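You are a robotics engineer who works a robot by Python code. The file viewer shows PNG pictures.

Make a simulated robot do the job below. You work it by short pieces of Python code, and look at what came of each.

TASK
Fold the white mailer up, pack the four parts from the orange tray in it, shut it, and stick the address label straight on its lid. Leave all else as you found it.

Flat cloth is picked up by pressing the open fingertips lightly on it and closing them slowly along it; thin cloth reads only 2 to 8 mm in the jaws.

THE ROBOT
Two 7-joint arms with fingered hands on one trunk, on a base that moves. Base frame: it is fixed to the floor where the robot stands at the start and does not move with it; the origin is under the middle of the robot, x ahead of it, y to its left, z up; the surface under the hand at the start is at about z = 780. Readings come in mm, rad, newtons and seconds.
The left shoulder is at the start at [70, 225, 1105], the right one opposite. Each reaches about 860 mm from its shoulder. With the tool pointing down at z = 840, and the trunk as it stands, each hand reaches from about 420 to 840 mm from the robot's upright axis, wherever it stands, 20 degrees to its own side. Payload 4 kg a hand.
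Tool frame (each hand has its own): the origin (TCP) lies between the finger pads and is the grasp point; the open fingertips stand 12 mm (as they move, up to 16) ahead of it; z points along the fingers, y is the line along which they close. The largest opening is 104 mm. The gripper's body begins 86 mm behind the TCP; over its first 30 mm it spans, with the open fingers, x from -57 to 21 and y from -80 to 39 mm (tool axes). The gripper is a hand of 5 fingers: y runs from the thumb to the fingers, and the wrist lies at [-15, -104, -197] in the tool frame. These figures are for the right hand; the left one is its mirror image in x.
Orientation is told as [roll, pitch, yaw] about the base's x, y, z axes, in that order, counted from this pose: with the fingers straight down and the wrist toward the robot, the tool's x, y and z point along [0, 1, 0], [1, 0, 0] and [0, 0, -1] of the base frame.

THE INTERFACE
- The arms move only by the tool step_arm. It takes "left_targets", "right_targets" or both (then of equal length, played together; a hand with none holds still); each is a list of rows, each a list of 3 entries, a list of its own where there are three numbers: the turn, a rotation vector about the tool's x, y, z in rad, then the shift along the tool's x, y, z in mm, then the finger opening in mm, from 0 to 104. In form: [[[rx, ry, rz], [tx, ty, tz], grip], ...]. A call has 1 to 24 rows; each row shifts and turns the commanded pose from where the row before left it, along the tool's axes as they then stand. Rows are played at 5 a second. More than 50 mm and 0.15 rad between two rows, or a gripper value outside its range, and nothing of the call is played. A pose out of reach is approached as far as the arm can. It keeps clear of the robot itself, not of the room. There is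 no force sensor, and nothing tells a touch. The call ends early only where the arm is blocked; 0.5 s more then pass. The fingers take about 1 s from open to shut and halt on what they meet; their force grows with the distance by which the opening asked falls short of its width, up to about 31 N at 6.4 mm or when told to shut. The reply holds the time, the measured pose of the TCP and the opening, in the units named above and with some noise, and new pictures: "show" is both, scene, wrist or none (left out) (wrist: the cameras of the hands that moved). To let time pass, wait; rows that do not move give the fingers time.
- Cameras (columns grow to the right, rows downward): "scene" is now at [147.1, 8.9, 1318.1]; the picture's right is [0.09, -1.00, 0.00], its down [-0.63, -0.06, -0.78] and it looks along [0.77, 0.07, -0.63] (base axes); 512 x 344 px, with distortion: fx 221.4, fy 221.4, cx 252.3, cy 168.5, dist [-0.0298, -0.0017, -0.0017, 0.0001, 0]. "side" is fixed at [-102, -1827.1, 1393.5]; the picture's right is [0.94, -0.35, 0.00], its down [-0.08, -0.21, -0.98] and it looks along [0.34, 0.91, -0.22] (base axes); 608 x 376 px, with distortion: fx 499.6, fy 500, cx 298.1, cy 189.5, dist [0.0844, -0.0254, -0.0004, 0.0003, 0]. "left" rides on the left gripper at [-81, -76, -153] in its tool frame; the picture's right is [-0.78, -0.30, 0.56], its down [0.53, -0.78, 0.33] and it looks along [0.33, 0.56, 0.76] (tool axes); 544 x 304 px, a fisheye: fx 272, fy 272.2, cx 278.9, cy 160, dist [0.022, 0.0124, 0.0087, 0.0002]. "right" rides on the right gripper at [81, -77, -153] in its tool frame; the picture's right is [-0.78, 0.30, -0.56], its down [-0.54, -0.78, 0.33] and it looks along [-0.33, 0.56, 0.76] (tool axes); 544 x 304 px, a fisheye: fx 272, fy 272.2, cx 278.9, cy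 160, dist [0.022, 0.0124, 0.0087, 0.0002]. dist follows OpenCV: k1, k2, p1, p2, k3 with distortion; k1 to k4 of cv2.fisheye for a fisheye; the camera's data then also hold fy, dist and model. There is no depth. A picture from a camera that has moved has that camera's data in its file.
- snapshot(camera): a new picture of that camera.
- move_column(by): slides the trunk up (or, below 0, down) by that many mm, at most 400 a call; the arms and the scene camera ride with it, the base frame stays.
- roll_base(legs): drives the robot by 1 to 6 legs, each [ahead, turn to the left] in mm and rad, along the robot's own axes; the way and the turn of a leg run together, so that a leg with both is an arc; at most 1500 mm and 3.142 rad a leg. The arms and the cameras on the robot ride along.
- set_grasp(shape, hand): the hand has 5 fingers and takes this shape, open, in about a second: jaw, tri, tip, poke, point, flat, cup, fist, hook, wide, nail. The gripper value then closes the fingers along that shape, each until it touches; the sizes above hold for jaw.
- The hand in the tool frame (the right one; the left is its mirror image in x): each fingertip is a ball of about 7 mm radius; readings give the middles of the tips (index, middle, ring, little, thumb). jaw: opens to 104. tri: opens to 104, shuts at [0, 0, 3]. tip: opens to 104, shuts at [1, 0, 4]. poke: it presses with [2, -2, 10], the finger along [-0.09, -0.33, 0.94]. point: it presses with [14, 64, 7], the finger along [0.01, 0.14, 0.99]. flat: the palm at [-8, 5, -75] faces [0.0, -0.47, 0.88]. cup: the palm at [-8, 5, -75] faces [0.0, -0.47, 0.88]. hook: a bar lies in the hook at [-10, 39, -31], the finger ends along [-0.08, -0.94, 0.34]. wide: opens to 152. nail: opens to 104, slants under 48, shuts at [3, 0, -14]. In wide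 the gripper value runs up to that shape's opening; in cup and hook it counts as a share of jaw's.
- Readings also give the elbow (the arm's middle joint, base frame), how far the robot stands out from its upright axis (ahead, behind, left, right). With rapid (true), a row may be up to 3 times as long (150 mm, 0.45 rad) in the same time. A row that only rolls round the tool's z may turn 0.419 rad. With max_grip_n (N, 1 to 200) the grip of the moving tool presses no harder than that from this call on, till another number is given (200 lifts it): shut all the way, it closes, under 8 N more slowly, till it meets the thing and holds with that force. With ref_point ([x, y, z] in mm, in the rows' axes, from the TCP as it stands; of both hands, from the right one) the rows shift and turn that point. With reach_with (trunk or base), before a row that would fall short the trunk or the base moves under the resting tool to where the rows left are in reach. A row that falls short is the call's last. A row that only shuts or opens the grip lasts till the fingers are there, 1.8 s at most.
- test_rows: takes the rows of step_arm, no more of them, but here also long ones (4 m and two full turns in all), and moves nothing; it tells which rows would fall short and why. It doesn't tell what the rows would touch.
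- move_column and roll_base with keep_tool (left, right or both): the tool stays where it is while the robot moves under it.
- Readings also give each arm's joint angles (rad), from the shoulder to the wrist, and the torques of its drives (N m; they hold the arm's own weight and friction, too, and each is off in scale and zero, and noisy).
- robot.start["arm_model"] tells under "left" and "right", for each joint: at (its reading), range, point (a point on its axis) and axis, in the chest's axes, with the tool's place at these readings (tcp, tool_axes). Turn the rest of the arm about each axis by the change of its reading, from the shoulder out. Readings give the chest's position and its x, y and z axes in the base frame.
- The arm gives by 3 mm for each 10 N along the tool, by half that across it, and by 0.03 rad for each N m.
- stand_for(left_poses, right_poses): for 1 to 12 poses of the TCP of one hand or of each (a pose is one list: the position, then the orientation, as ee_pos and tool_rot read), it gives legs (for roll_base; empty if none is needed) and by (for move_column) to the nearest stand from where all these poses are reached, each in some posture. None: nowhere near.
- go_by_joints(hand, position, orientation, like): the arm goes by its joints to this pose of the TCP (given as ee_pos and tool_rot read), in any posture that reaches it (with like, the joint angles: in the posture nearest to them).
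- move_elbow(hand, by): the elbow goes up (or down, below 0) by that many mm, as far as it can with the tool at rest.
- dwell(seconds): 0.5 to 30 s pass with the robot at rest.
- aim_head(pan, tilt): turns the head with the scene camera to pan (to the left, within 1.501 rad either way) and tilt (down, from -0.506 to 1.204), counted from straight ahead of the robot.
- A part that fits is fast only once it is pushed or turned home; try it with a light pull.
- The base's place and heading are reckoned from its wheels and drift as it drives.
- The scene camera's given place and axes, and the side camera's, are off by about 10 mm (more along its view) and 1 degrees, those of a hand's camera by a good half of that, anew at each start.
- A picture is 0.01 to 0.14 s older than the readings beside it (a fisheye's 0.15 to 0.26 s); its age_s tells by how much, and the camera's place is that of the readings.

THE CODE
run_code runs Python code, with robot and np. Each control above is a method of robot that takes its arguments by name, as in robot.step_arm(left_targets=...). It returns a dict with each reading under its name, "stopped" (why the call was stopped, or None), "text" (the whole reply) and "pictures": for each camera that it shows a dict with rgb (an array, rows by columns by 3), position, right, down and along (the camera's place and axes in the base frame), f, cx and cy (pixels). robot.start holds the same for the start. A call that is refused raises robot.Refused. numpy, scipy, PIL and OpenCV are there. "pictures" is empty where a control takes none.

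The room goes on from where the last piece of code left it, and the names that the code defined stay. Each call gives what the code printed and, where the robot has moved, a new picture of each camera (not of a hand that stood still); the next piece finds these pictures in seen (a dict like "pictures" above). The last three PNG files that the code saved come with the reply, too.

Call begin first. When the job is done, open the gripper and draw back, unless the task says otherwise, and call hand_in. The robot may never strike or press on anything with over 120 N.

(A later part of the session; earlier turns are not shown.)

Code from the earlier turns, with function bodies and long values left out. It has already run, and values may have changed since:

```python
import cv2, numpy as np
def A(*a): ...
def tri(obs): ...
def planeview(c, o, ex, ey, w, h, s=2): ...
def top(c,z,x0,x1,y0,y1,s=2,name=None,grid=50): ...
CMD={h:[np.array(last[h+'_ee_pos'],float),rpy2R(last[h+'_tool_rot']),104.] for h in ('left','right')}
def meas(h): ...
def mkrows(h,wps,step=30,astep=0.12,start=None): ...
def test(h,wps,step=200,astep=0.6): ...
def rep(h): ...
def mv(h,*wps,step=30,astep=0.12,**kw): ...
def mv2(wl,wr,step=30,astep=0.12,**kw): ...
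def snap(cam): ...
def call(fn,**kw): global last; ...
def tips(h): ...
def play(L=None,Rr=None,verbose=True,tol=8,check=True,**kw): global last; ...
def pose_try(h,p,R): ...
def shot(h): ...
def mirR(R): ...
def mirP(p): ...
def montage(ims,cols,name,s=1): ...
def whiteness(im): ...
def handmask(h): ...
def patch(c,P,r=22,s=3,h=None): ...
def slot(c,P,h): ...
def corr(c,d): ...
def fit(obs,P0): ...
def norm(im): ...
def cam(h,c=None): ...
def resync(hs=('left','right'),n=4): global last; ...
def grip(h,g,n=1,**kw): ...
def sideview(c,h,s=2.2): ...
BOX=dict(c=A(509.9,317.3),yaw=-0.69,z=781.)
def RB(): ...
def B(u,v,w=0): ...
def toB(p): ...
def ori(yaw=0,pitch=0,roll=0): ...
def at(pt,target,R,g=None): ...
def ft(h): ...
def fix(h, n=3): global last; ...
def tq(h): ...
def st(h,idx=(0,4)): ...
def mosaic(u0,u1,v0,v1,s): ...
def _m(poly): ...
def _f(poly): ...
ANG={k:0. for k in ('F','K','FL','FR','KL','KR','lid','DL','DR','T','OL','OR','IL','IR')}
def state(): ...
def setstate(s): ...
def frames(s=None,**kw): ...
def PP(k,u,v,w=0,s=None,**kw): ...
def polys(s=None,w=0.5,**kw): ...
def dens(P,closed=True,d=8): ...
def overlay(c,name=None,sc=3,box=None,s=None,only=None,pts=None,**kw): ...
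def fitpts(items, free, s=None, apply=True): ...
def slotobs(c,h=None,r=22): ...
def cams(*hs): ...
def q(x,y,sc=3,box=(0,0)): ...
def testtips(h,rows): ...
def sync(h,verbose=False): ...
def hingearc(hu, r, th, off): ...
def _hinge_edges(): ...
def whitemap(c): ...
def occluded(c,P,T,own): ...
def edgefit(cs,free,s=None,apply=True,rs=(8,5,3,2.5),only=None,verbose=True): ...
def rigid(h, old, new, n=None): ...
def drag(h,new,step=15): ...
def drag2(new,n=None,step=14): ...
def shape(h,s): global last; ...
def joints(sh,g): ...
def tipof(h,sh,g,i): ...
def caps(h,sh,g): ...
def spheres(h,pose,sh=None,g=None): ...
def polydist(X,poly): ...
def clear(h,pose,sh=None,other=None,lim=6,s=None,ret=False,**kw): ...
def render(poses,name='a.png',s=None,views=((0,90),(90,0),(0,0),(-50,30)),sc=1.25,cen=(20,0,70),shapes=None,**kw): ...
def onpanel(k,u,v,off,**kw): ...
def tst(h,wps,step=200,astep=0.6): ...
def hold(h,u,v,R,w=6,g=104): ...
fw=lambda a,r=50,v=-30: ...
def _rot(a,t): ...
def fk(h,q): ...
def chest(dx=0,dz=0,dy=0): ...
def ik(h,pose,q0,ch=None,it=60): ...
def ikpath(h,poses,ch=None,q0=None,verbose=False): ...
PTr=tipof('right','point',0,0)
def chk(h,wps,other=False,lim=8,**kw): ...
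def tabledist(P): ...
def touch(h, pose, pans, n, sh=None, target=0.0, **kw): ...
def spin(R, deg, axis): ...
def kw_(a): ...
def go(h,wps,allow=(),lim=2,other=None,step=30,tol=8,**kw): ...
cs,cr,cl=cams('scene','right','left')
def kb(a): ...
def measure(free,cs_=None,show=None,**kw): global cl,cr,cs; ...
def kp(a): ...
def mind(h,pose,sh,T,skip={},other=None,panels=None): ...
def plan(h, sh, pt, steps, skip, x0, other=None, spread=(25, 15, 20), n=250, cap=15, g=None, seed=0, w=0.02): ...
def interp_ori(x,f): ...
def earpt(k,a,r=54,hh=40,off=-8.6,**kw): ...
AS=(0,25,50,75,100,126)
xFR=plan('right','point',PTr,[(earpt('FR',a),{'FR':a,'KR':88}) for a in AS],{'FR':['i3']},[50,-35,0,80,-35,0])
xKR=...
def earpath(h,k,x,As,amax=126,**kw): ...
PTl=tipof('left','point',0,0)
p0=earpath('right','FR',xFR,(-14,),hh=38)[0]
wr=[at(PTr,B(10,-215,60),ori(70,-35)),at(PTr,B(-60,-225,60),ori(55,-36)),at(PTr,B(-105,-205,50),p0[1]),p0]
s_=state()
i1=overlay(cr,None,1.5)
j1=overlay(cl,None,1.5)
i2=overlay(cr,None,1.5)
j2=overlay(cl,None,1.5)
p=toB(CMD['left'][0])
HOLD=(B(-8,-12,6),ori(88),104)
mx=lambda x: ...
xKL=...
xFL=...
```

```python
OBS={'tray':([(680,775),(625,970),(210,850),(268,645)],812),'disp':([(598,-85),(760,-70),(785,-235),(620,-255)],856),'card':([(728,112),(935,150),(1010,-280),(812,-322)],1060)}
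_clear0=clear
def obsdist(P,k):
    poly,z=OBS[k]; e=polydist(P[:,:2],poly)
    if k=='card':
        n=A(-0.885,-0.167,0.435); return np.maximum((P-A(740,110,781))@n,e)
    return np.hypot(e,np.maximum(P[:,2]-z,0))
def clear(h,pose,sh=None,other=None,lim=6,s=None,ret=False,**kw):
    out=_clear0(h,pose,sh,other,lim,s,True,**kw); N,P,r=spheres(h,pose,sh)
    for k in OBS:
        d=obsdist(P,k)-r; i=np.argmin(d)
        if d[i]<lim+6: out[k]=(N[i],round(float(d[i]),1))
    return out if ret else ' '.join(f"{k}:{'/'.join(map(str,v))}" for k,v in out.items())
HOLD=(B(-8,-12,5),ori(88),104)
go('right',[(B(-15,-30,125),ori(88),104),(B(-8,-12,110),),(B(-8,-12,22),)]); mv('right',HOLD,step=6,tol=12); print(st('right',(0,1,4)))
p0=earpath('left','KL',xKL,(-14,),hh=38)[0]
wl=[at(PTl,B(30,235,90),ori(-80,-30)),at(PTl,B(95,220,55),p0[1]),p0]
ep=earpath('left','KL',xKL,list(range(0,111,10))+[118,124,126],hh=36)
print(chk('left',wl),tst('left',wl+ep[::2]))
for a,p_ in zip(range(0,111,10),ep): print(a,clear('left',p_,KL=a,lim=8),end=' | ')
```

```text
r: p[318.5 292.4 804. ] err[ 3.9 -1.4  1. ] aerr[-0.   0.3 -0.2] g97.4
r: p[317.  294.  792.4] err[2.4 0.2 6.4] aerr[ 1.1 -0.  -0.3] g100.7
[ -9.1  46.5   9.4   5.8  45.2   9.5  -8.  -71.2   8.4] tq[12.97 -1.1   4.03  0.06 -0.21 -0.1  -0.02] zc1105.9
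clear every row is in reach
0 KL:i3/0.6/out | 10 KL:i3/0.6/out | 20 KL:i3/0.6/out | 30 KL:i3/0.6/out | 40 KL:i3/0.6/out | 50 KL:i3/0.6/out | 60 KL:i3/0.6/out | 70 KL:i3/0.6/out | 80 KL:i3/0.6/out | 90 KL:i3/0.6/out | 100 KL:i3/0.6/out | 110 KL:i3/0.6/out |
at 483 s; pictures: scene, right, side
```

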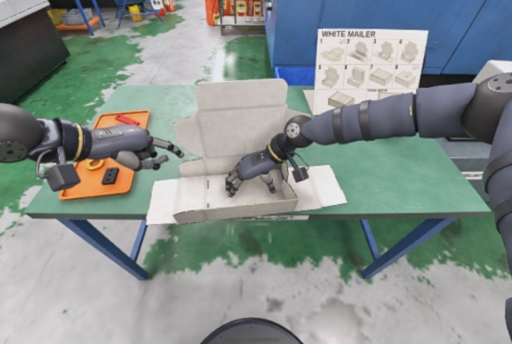

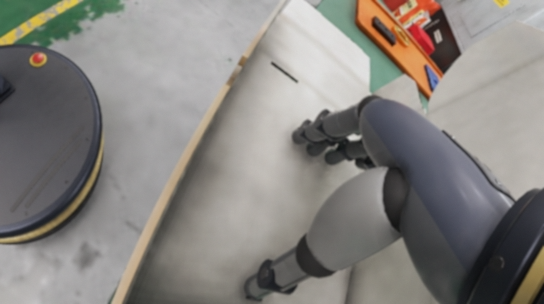

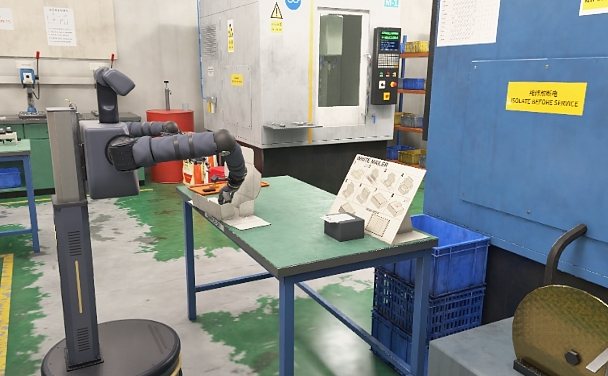

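```python
go('left',wl)
mv('left',*ep[:8],step=15)
c0=BOX['c'].copy(); y0=BOX['yaw']
s_=state(); s_.update(KL=68); measure(['x','y','yaw','K','KL'],s=s_); i1=overlay(cl,None,1.5); j1=overlay(cr,None,1.5)
mv('left',*earpath('left','KL',xKL,(80,90,100,110,118,123,126),hh=36),step=15)
s_=state(); s_.update(KL=124); measure(['x','y','yaw','K','KL'],s=s_)
mv('left',*earpath('left','KL',xKL,(115,100,85,70,60),hh=40),step=15)
ANG['KL']=90; measure(['x','y','yaw','K','KL','lid']); i2=overlay(cl,None,1.5); j2=overlay(cr,None,1.5)
montage([i1,j1,i2,j2],2,'a.png')
p0=earpath('left','FL',xFL,(-14,),hh=36)[0]
wl=[at(PTl,B(10,215,60),ori(-70,-35)),at(PTl,B(-60,225,60),ori(-60,-36)),at(PTl,B(-105,205,50),p0[1]),p0]
print(chk('left',wl),tst('left',wl+earpath('left','FL',xFL,range(0,127,14),hh=36)))
```

```text
l: p[373.7 548.4 785.9] err[-1.1  0.4 -2.2] aerr[-0.   0.1 -0.1] g95.8
l: p[298.9 505.6 782.3] err[-0.4  1.6 -1.2] aerr[ 0.2  0.  -0. ] g0.0
x=318.9(0.1) y=307.7(0.4) yaw=14.5(0.1) K=93.0(0.2) KL=68.0(0.6) n [43, 53, 177] med 0.55
l: p[297.4 447.8 777.8] err[-1.3 -0.4  0.2] aerr[0.  0.1 0.1] g0.0
x=319.4(0.2) y=307.0(0.2) yaw=14.8(0.1) K=89.6(0.2) KL=124.0(1.6) n [48, 37, 168] med 0.52
l: p[303.1 514.2 788.7] err[-0.5  1.   1. ] aerr[-0.   0.1  0.1] g96.1
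x=319.3(0.1) y=306.6(0.2) yaw=14.3(0.0) K=88.4(0.5) KL=85.5(0.6) lid=-2.0(0.8) n [75, 48, 185] med 0.53
clear every row is in reach
at 500 s; pictures: scene, right, left, side, a.png
```

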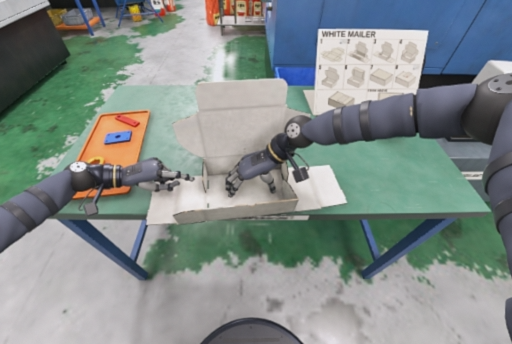

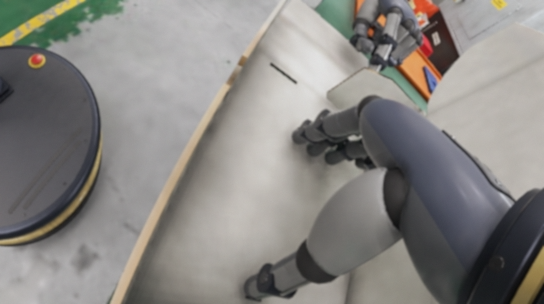

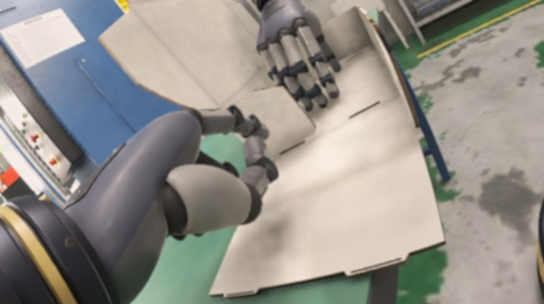

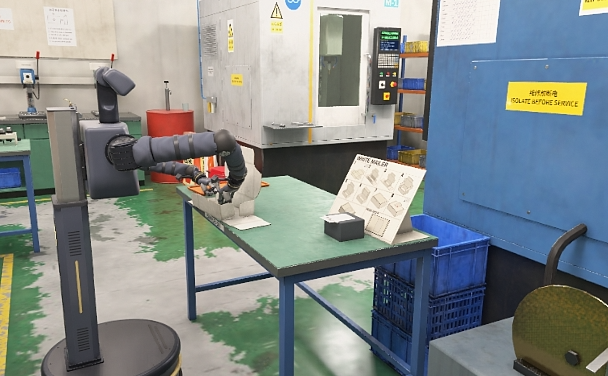

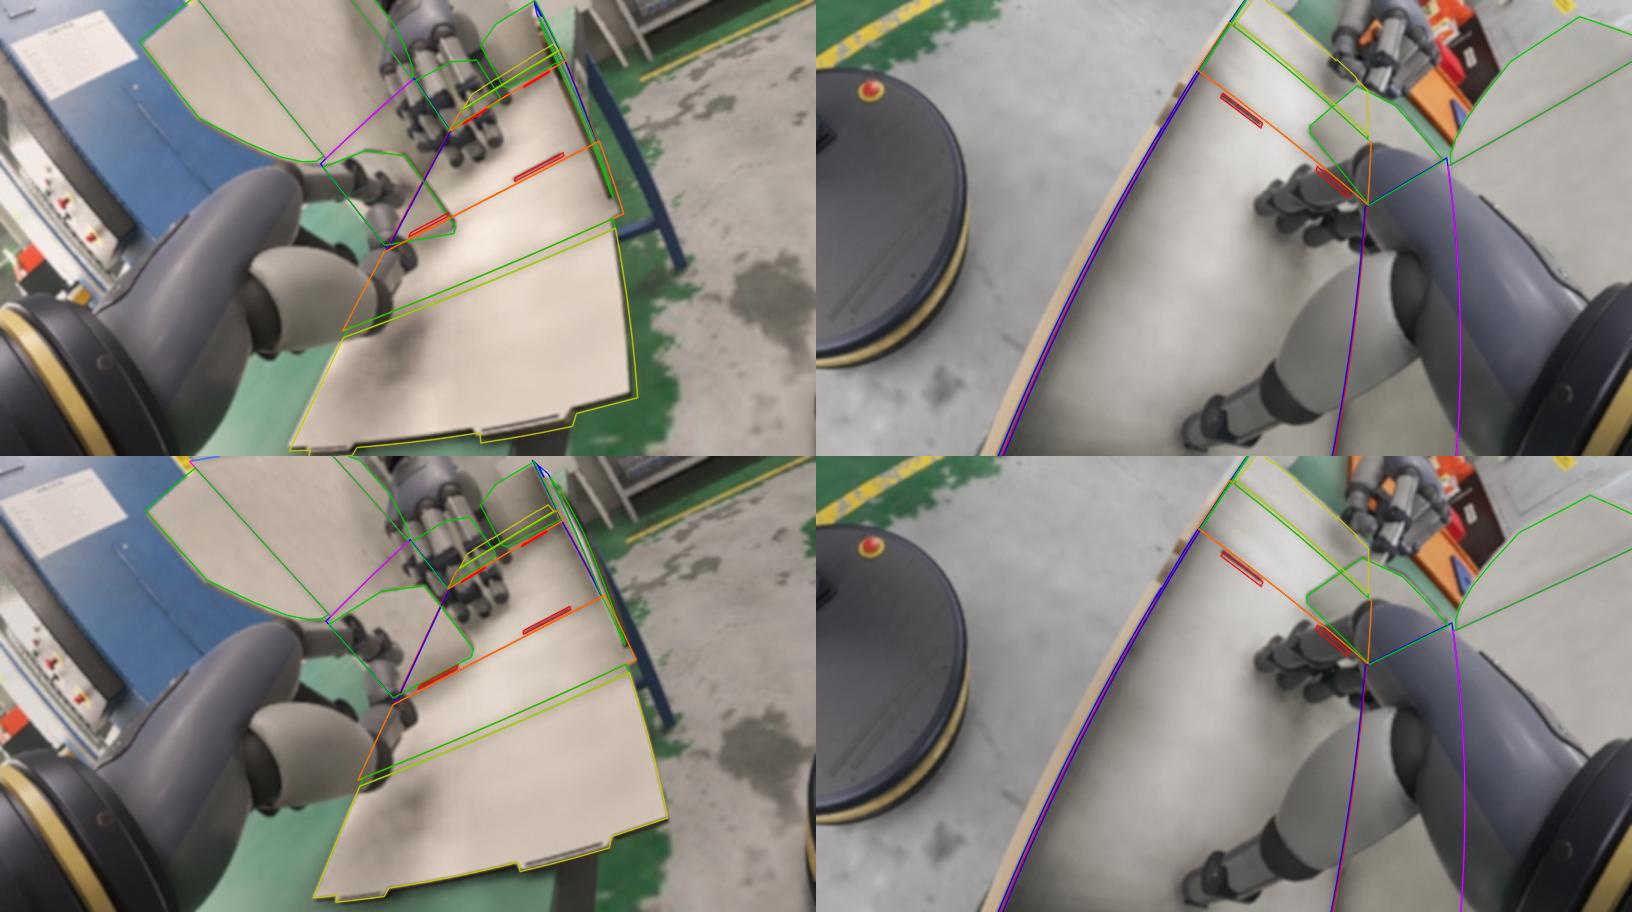

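```python
go('left',wl)
mv('left',*earpath('left','FL',xFL,(-7,0),hh=36),*earpath('left','FL',xFL,range(10,71,10),hh=36,F=91),step=15)
s_=state(); s_.update(FL=68,F=91); measure(['x','y','yaw','F','FL'],s=s_); i1=overlay(cl,None,1.5); j1=overlay(cr,None,1.5)
mv('left',*earpath('left','FL',xFL,(80,90,100,110,118,123,127),hh=36,F=89),step=15)
s_=state(); s_.update(FL=125); measure(['x','y','yaw','F','FL'],s=s_)
mv('left',*earpath('left','FL',xFL,(115,100,85,70,60),hh=40),step=15)
ANG['FL']=90; measure(['x','y','yaw','F','FL','KL']); i2=overlay(cl,None,1.5); j2=overlay(cr,None,1.5)
montage([i1,j1,i2,j2],2,'a.png')
```

```text
l: p[143.1 482.5 779.5] err[-0.7  1.8  0.1] aerr[ 0.3  0.1 -0.1] g96.1
l: p[236.5 484.1 778.7] err[-1.7 -0.2  0.4] aerr[ 0.2 -0.   0.1] g0.0
x=319.0(0.3) y=307.5(0.2) yaw=14.7(0.1) F=91.9(0.2) FL=71.7(0.5) n [88, 54, 171] med 0.51
l: p[262.8 436.2 778. ] err[-0.9  0.5  0.2] aerr[ 0.2  0.2 -0.1] g0.0
x=319.9(0.2) y=307.0(0.3) yaw=14.4(0.1) F=90.0(0.2) FL=132.1(0.6) n [61, 42, 156] med 0.5
l: p[228.1 489.4 783.7] err[-0.  -0.6  0.1] aerr[-0.  -0.  -0.1] g0.0
x=320.3(0.3) y=306.4(0.2) yaw=14.5(0.1) F=89.3(0.3) FL=93.0(0.7) KL=85.2(0.8) n [104, 48, 161] med 0.5
at 516 s; pictures: scene, left, side, a.png
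```

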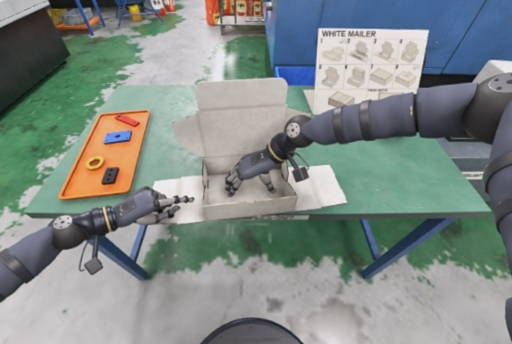

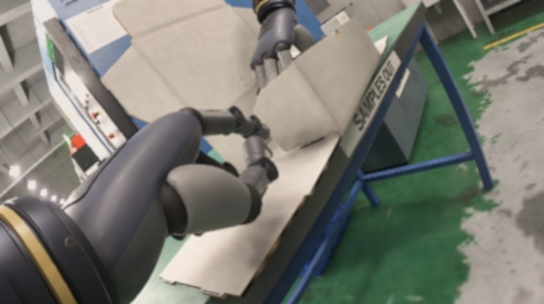

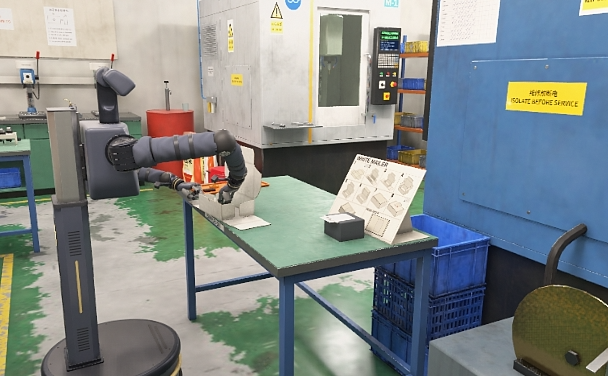

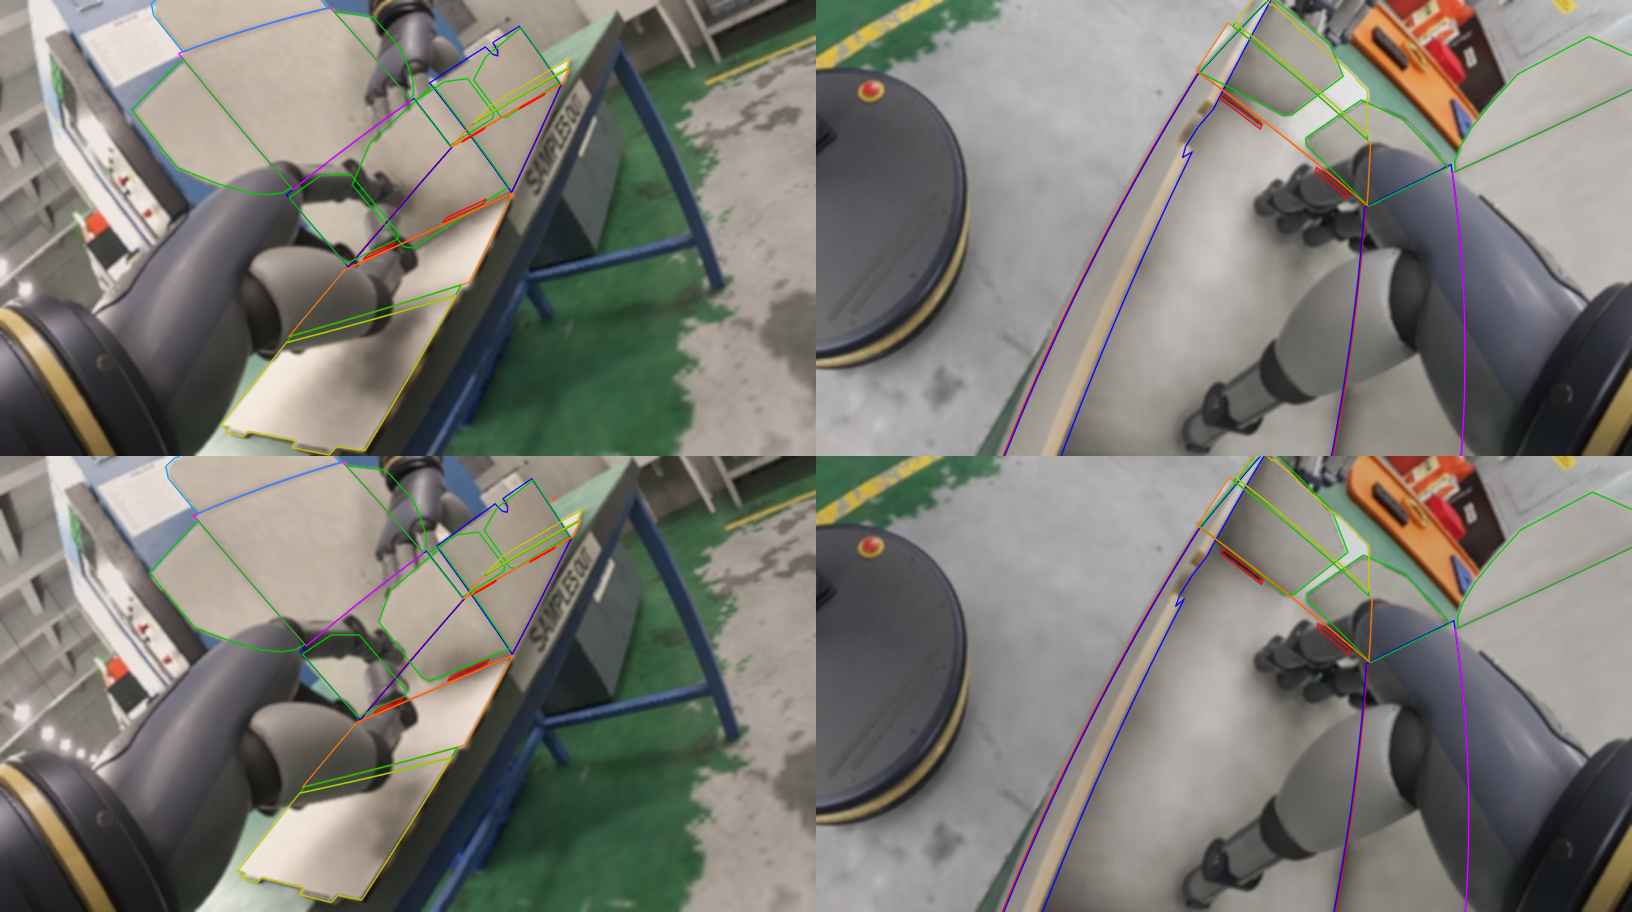

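```python
ANG.update(F=88.5,K=88.4,lid=-1.5)
def sidept(k,a,u=-63,r=52,off=-8.8): return PP(k,u,(118.5+r)*(1 if k[1]=='L' else -1),off,**{k:a})
AO=(0,20,40,60,80,90)
print(tabledist(np.array([B(-63,170,-10),B(-78,170,-10)])))
xOL=plan('left','point',PTl,[(sidept('OL',a),{'OL':a}) for a in AO],{'OL':['i3']},[-25,-70,0,-45,-55,0],cap=8,w=0.03,n=200)
op=lambda a: at(PTl,sidept('OL',a),interp_ori(xOL,np.clip(a/90,0,1)))
for a in (0,30,60,88): print(a,clear('left',op(a),OL=a,lim=8))
R_=op(0)[1]
wl=[at(PTl,B(-70,175,60),ori(-60,-40)),at(PTl,B(-110,175,45),ori(-45,-50)),at(PTl,B(-108,172,-22),R_),at(PTl,B(-64,170,-22),R_)]
print(chk('left',wl),tst('left',wl+[op(a) for a in AO]))
```

```text
[16.973 31.867]
[-25. -98.   0. -45. -56.  -1.] [(5.0, 'OL/i2'), (5.0, 'OL/i2'), (5.0, 'OL/i2'), (6.0, 'OL/i2'), (7.0, 'OL/i2'), (4.0, 'FL/i3')]
ik 0/0.06 0/0.09 0/0.15 0/0.24 0/0.36 0/0.39
0 OL:i3/0.8/out
30 OL:i3/0.8/out
60 OL:i3/0.8/out
88 FL:i3/6.4/out OL:i3/0.8/out
clear every row is in reach
at 518 s; pictures: scene, side
```

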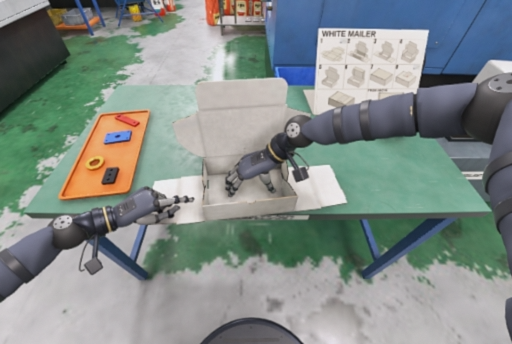

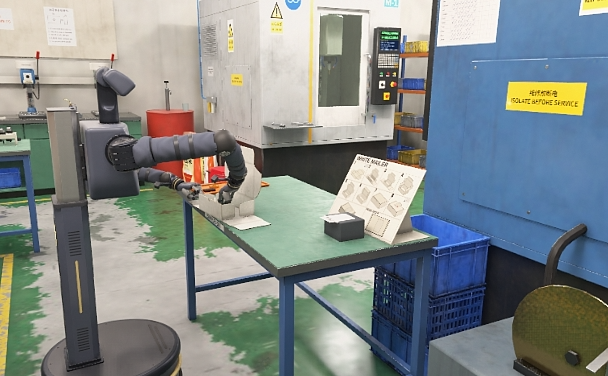

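```python
xOL=A(-25,-80,0,-45,-56,0)
R_=op(0)[1]
wl=[at(PTl,B(-70,175,60),ori(-60,-40)),at(PTl,B(-110,175,45),ori(-45,-50)),at(PTl,B(-108,172,-22),R_),at(PTl,B(-64,170,-22),R_)]
go('left',wl)
mv('left',*[op(a) for a in range(-8,49,8)],step=12)
s_=state(); s_.update(OL=48); measure(['x','y','yaw','OL','IL','K','F'],s=s_); i1=overlay(cs,None,2.2,box=(80,60,440,264)); j1=overlay(cr,None,1.5)
mv('left',*[op(a) for a in (56,64,72,80,86,90)],step=12)
s_=state(); s_.update(OL=88); measure(['x','y','yaw','OL','IL','K','F'],s=s_); i2=overlay(cs,None,2.2,box=(80,60,440,264)); j2=overlay(cr,None,1.5)
montage([i1,j1,i2,j2],2,'a.png')
```

```text
l: p[209.7 471.4 697.5] err[ 1.8 -0.3 -0.4] aerr[ 0.2 -0.1 -0. ] g0.0
l: p[201.9 468.3 757.2] err[-0.4  0.3 -0.4] aerr[0.  0.2 0.2] g96.2
x=320.5(0.4) y=306.3(0.4) yaw=14.9(0.1) OL=49.8(1.0) IL=-1.6(2.2) K=88.3(0.2) F=89.4(0.3) n [82, 52, 175] med 0.5
l: p[201.4 444.5 782.5] err[-2.9  1.1 -0.1] aerr[-0.3  0.1  0.1] g0.0
x=322.7(0.4) y=308.3(0.3) yaw=14.3(0.1) OL=90.7(1.1) IL=0.9(2.3) K=88.7(0.2) F=87.0(0.3) n [90, 33, 159] med 0.53
at 531 s; pictures: scene, left, side, a.png
```

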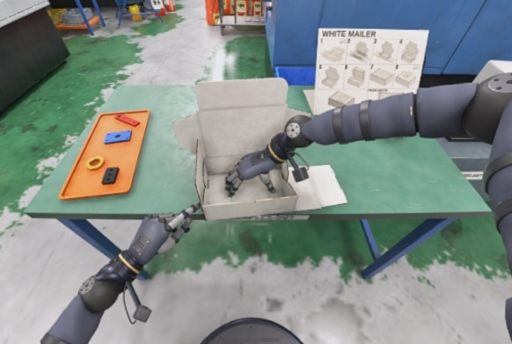

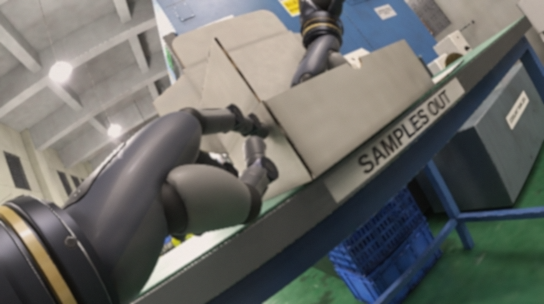

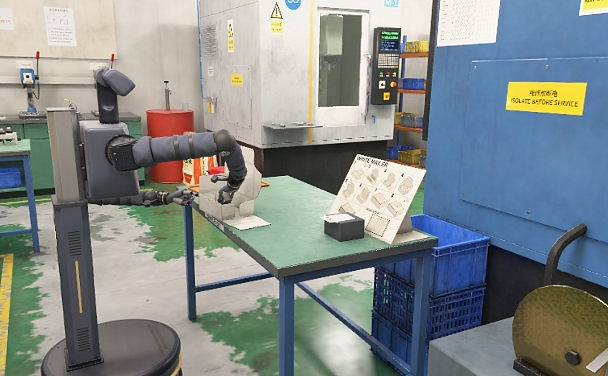

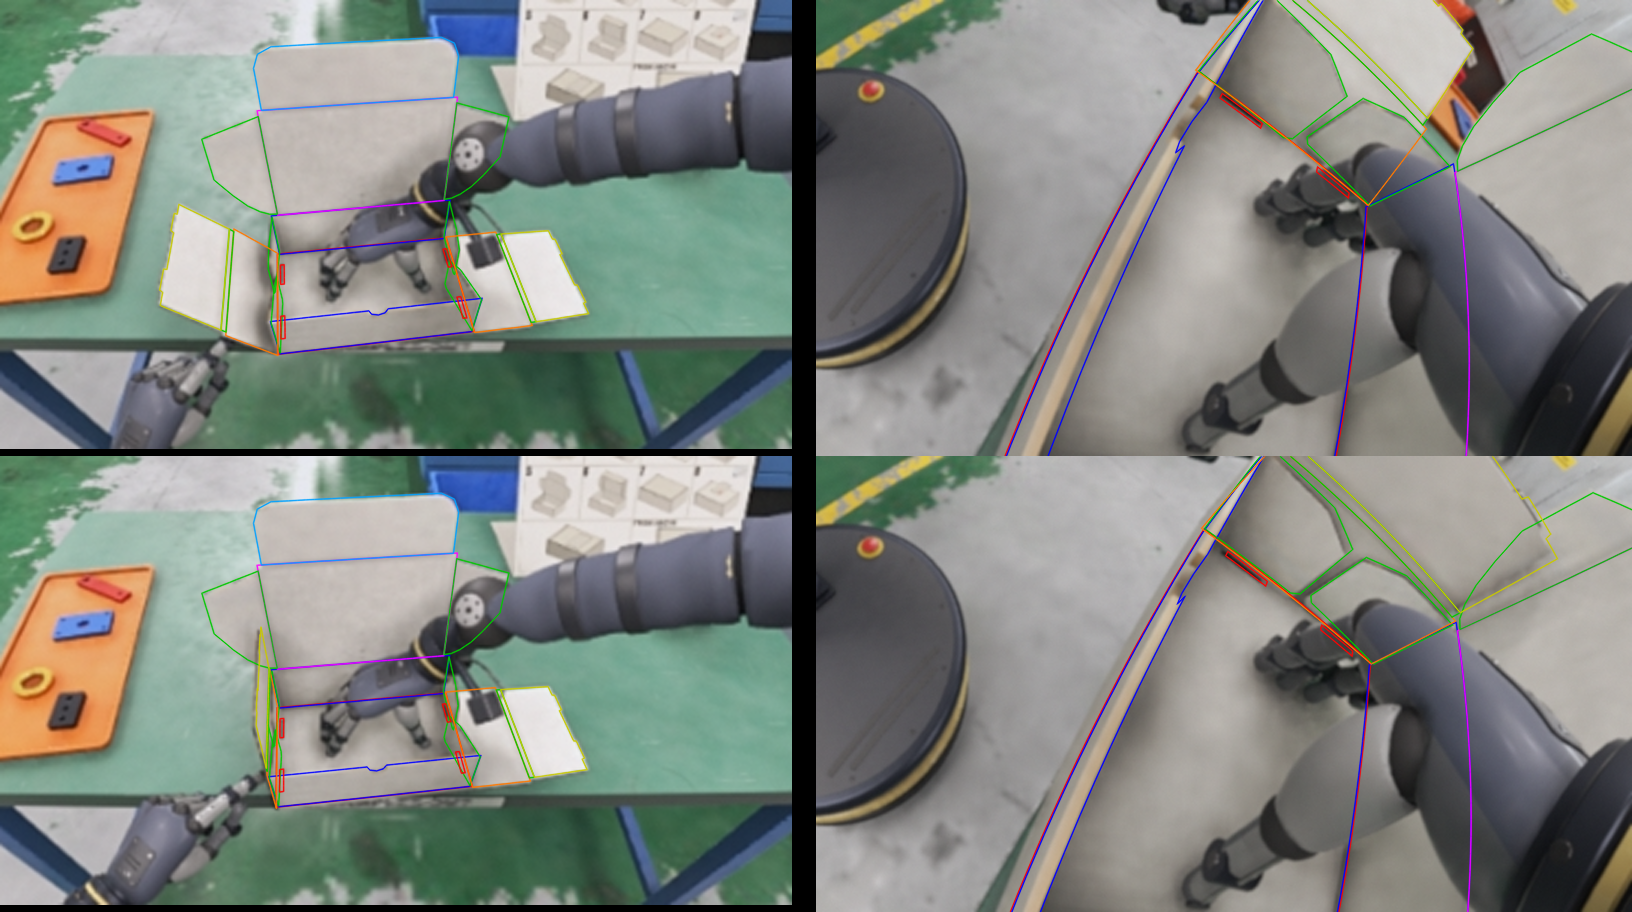

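```python
ANG.update(FL=92,KL=89,IL=0)
mv('left',*[op(a) for a in (80,68,56,45)],step=15)
ANG['OL']=58
go('left',[(CMD['left'][0]+RB()@A(-45,10,0),),at(PTl,B(-110,260,90),ori(-65,-45)),at(PTl,B(-30,270,140),ori(-85,-45))])
shape('left','jaw')
mv('right',(B(-8,-12,28),),(B(-8,-33,28),None,62,4)); grip('right',62)
HOLD=(B(-8,-33,5),ori(88),62); print(clear('right',HOLD,lim=15,other=False))
mv('right',HOLD,step=6,tol=12); print(st('right',(0,1,4)))
measure(['x','y','yaw','OL','IL','K','F','FL','KL'])
overlay(cl,'a.png',2.5)
def rollpose(h,a,O=90,r=50,thumb=1.0,g=None,u=-3,pit=None,sh='jaw'):
    sg=1 if h=='left' else -1; k='IL' if sg>0 else 'IR'; kw={k:a,'O'+k[1]:O}
    pit=np.interp(a,[0,45,90,120,150,180],[-50,-44,-32,-20,-9,-5]) if pit is None else pit
    R=ori(-90*sg,pit); tgt=PP(k,u,(198.5+r)*sg,-8.7,**kw)
    def th(g):
        F_=tipof(h,sh,g,1); return toB(tgt+R@(tipof(h,sh,g,4)-F_))[1]*sg
    if g is None:
        want=118.5+1.5+7.8+thumb+np.interp(a,[0,30,100],[200,60,0])
        gs=np.arange(0,104.1,.5); g=float(gs[np.argmin([abs(th(x)-want) for x in gs])])
    return at(tipof(h,sh,g,1),tgt,R,g)
for a in (0,30,60,80,100,120,140,160,170,180):
    p_=rollpose('left',a); print(a,p_[2],np.round(toB(p_[0]+p_[1]@tipof('left','jaw',p_[2],1))),np.round(toB(p_[0]+p_[1]@tipof('left','jaw',p_[2],4))),clear('left',p_,OL=90,IL=a,lim=5))
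for O in (50,60,75): p_=rollpose('left',0,O); print(O,clear('left',p_,OL=O,IL=0,lim=10))
```

```text
l: p[204.4 471.6 754.7] err[-0.8  0.2 -0.4] aerr[-0.  -0.1 -0. ] g0.0
l: p[224.2 608.8 877. ] err[-2.2 -0.  -0.2] aerr[ 0.2  0.1 -0.1] g0.0
r: p[322.6 275.2 810.3] err[-0.5  0.8  1.3] aerr[-0.   0.2 -0.3] g60.7
base:m3/-8.0/out FR:t2/8.5/in table:m3/-6.2
r: p[321.6 275.3 794.1] err[-1.5  0.9  8.1] aerr[0.2 0.  0. ] g61.9
[-14.7   6.8   9.2   2.9   5.2  11.1 -10.7 -71.7  10. ] tq[11.98 -1.4   1.95  0.07 -0.47 -0.02 -0.09] zc1107.0
x=318.6(0.3) y=307.3(0.4) yaw=15.0(0.1) OL=64.7(1.0) IL=-1.3(2.2) K=88.5(0.1) F=89.5(0.3) FL=96.3(1.0) KL=89.8(0.8) n [87, 59, 177] med 0.44
0 104.0 [ -3. 127. 131.] [-14. 205.  42.] IL:m3/0.7/out
30 104.0 [ -3.  99. 128.] [-14. 183.  45.] IL:m3/0.7/out
60 97.5 [ -3.  76. 113.] [-14. 163.  42.] IL:m3/0.7/out
80 81.5 [-3. 67. 97.] [-14. 146.  44.] IL:m3/0.7/out
100 60.0 [-3. 63. 79.] [-14. 129.  45.] OL:t3/1.6/out IL:m3/0.7/out
120 53.0 [-3. 65. 60.] [-14. 129.  38.] OL:t3/1.5/out IL:m3/0.7/out
140 42.5 [-3. 74. 44.] [-14. 129.  33.] OL:t3/1.8/out IL:m3/0.7/out
160 29.5 [-3. 87. 32.] [-14. 129.  27.] OL:t3/1.7/out IL:m3/0.7/out
170 22.5 [-3. 95. 27.] [-14. 129.  25.] FL:m3/5.0/in OL:t3/1.9/out IL:m3/0.7/out
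180 14.5 [ -3. 103.  24.] [-14. 129.  23.] FL:m3/-3.2/in KL:l3/5.0/in OL:t3/1.5/out IL:m3/0.7/out
50 IL:m2/-2.6/out table:t3/-1.9
60 IL:m2/0.5/out
75 IL:m3/0.7/out
at 544 s; pictures: scene, right, left, side, a.png
```

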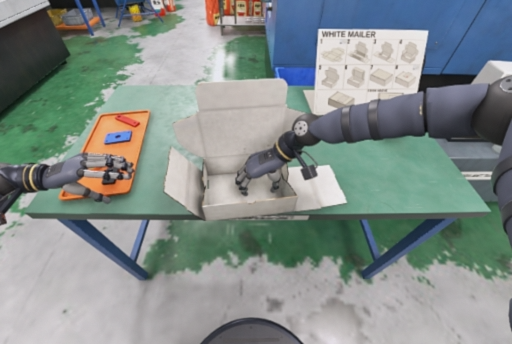

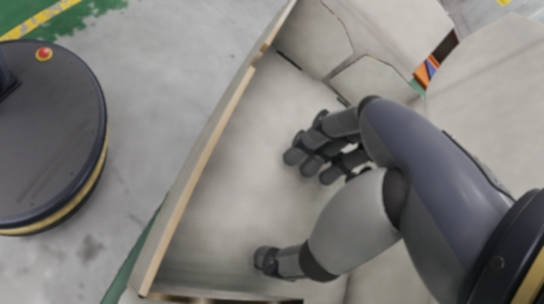

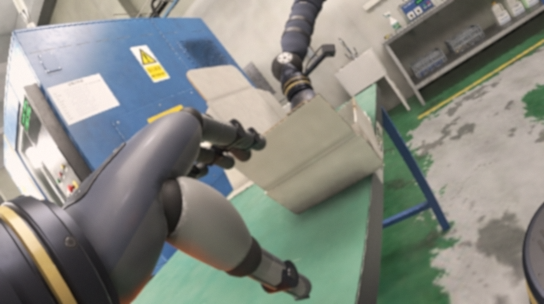

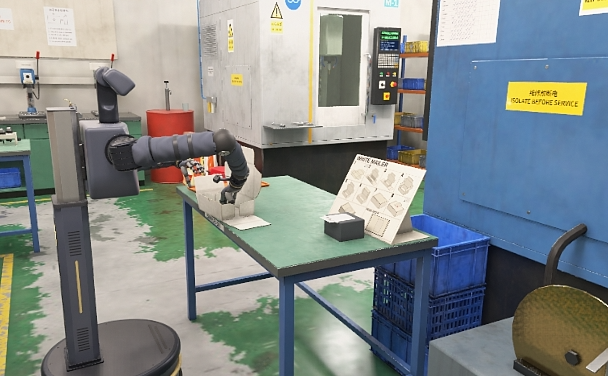

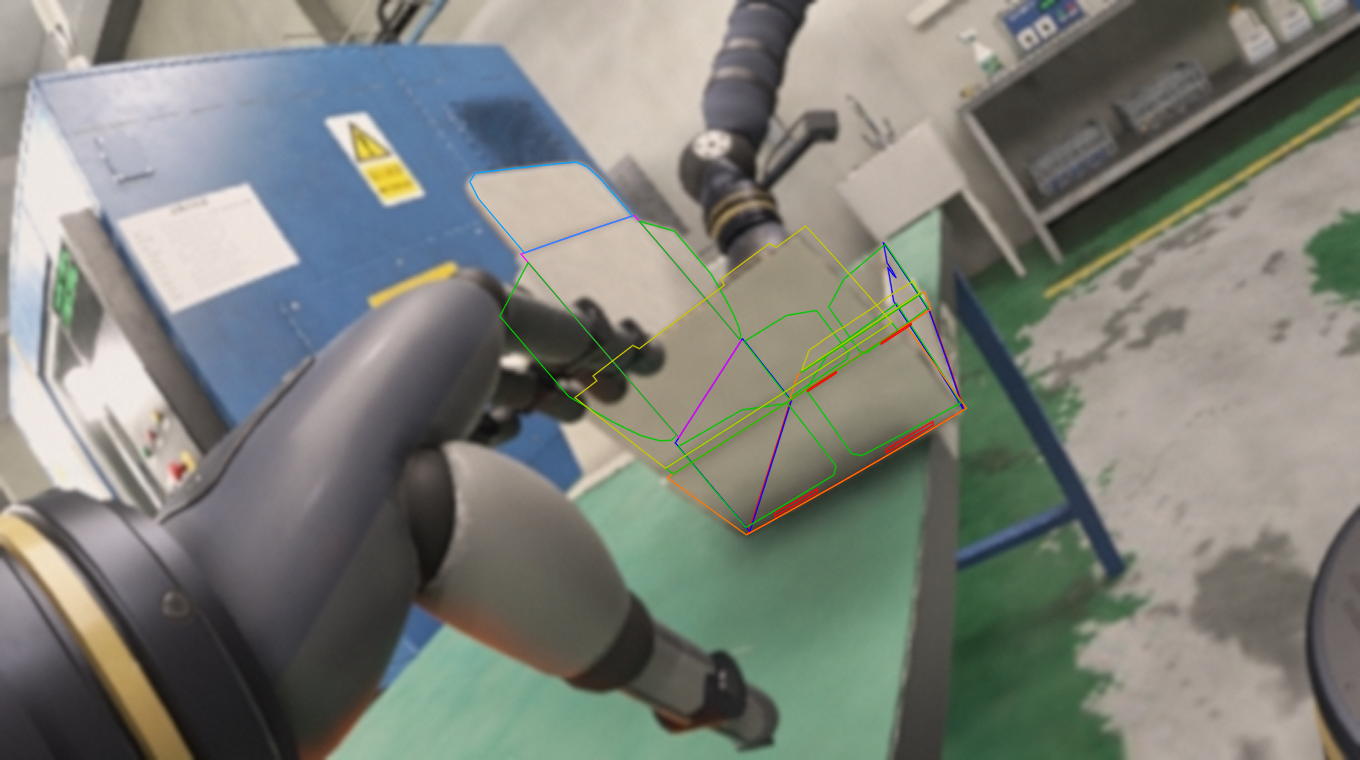

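```python
p0=rollpose('left',0,58)
wl=[(p0[0]+RB()@A(0,25,8),p0[1],104),p0]
ph1=[rollpose('left',0,O) for O in (64,70,77,84,90)]+[rollpose('left',a) for a in (10,20,30,40,50,60,70,80,90)]
print(chk('left',wl,other=None),tst('left',wl+ph1+[rollpose('left',a) for a in (120,150,180)]))
go('left',wl,allow=('IL',),lim=1)
mv('left',*ph1,step=14,max_grip_n=15); print(st('left',(0,1,4)),st('right',(0,1,4)))
s_=state(); s_.update(OL=90,IL=90); measure(['x','y','yaw','OL','IL'],s=s_)
montage([overlay(cl,None,1.5),overlay(cr,None,1.5),overlay(cs,None,4,box=(150,100,354,250))],2,'a.png')
```

```text
clear every row is in reach
l: p[242.8 531.4 846.4] err[-1.3  0.   1.4] aerr[ 0.3  0.3 -0.2] g102.2
l: p[277.4 402.6 849.6] err[-1.2  0.1  0.1] aerr[-0.  -0.1  0.2] g81.3
[-21.2  68.1  83.3  -4.   61.1  90.4 -15.3 126.3  47.7] tq[11.17  6.49  6.1   3.64  0.55  0.57 -0.02] zc1105.1 [ -9.2   3.6   9.9   8.3   5.6  10.7  -6.3 -70.5  10.5] tq[10.46 -0.73  2.45  0.28 -0.33  0.05 -0.14] zc1105.1
x=319.6(0.2) y=307.7(0.4) yaw=14.5(0.1) OL=91.2(0.6) IL=85.2(0.8) n [96, 33, 137] med 0.53
at 549 s; pictures: scene, left, side, a.png
```

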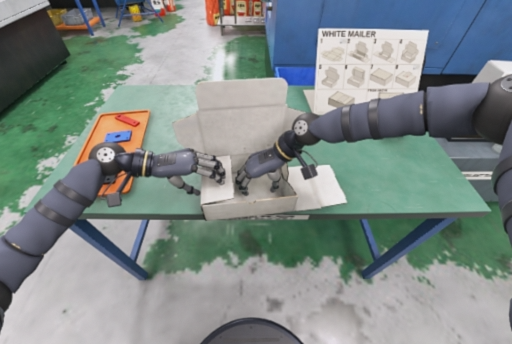

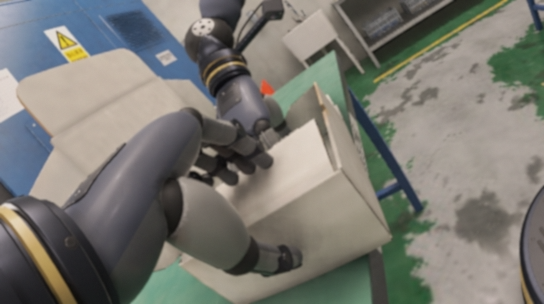

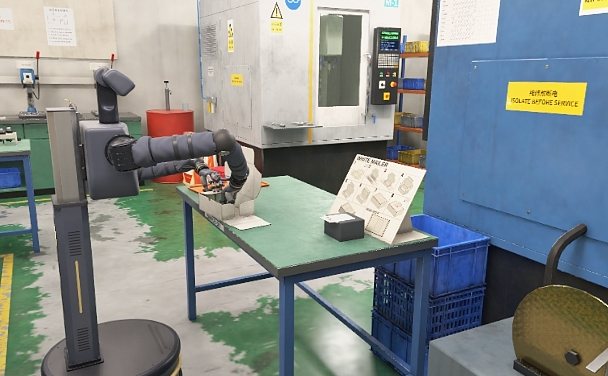

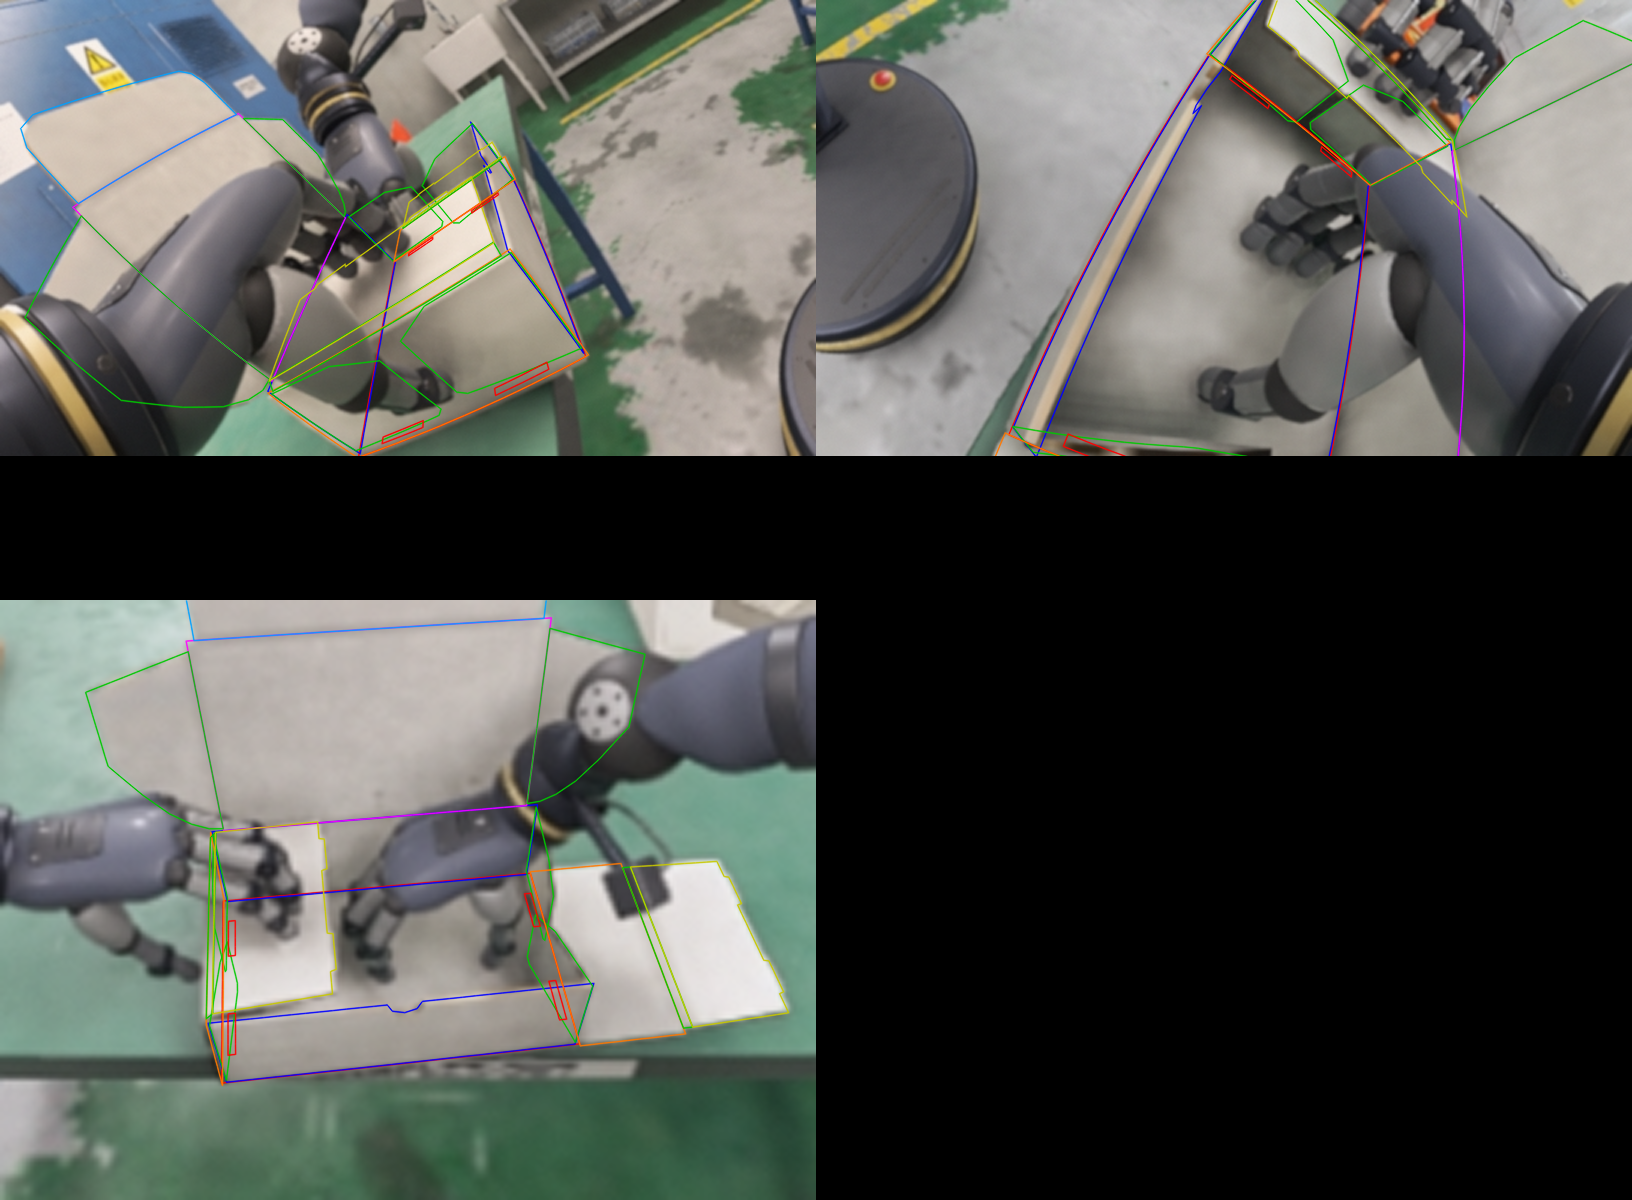

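```python
print(CMD['left'][2],ft('left'))
ANG['OL']=90
mv('left',*[rollpose('left',a) for a in (100,110,120,130,140)],step=14); print(st('left',(0,1,2,4)),st('right',(0,1,4))); print(CMD['left'][2],ft('left'))
s_=state(); s_.update(OL=90,IL=138); measure(['x','y','yaw','OL','IL'],s=s_)
def m3(name='a.png',box=(150,100,354,214)): montage([overlay(cl,None,1.5),overlay(cr,None,1.5),overlay(cs,None,4,box=box),cv2.resize(np.ascontiguousarray(cs['rgb'][box[1]:box[3],box[0]:box[2]]),None,fx=4,fy=4,interpolation=cv2.INTER_CUBIC)],2,name)
m3()
```

```text
71.5 [[ -6.1  37.2   5.9]
 [ 11.1  46.9   3.6]
 [ 26.8  45.5   0.5]
 [ 43.4  45.8 -14.3]
 [ -0.1 -31.1   5.2]]
l: p[279.7 403.  824.3] err[-0.8  0.1  1.6] aerr[-0.1  0.3 -0.1] g46.3
[-20.2  72.1  45.9  -3.7  68.8  46.3  12.6  73.6  48.8 -14.6 127.5  35.7] tq[12.42  3.68  5.71  3.51  0.18  0.27  0.07] zc1105.2 [-10.3   3.4   9.9   7.2   5.6  10.7  -6.7 -70.7  10.5] tq[11.05 -0.7   2.2   0.27 -0.37  0.14 -0.13] zc1105.2
42.5 [[ -5.4  30.1   4.1]
 [ 11.1  33.3   4.4]
 [ 27.4  29.2   0.8]
 [ 43.3  30.3 -12. ]
 [  0.1 -26.2   1.9]]
x=319.6(0.2) y=307.1(0.5) yaw=14.7(0.1) OL=91.2(0.8) IL=134.8(0.8) n [57, 21, 121] med 0.49
at 551 s; pictures: scene, left, side, a.png
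```

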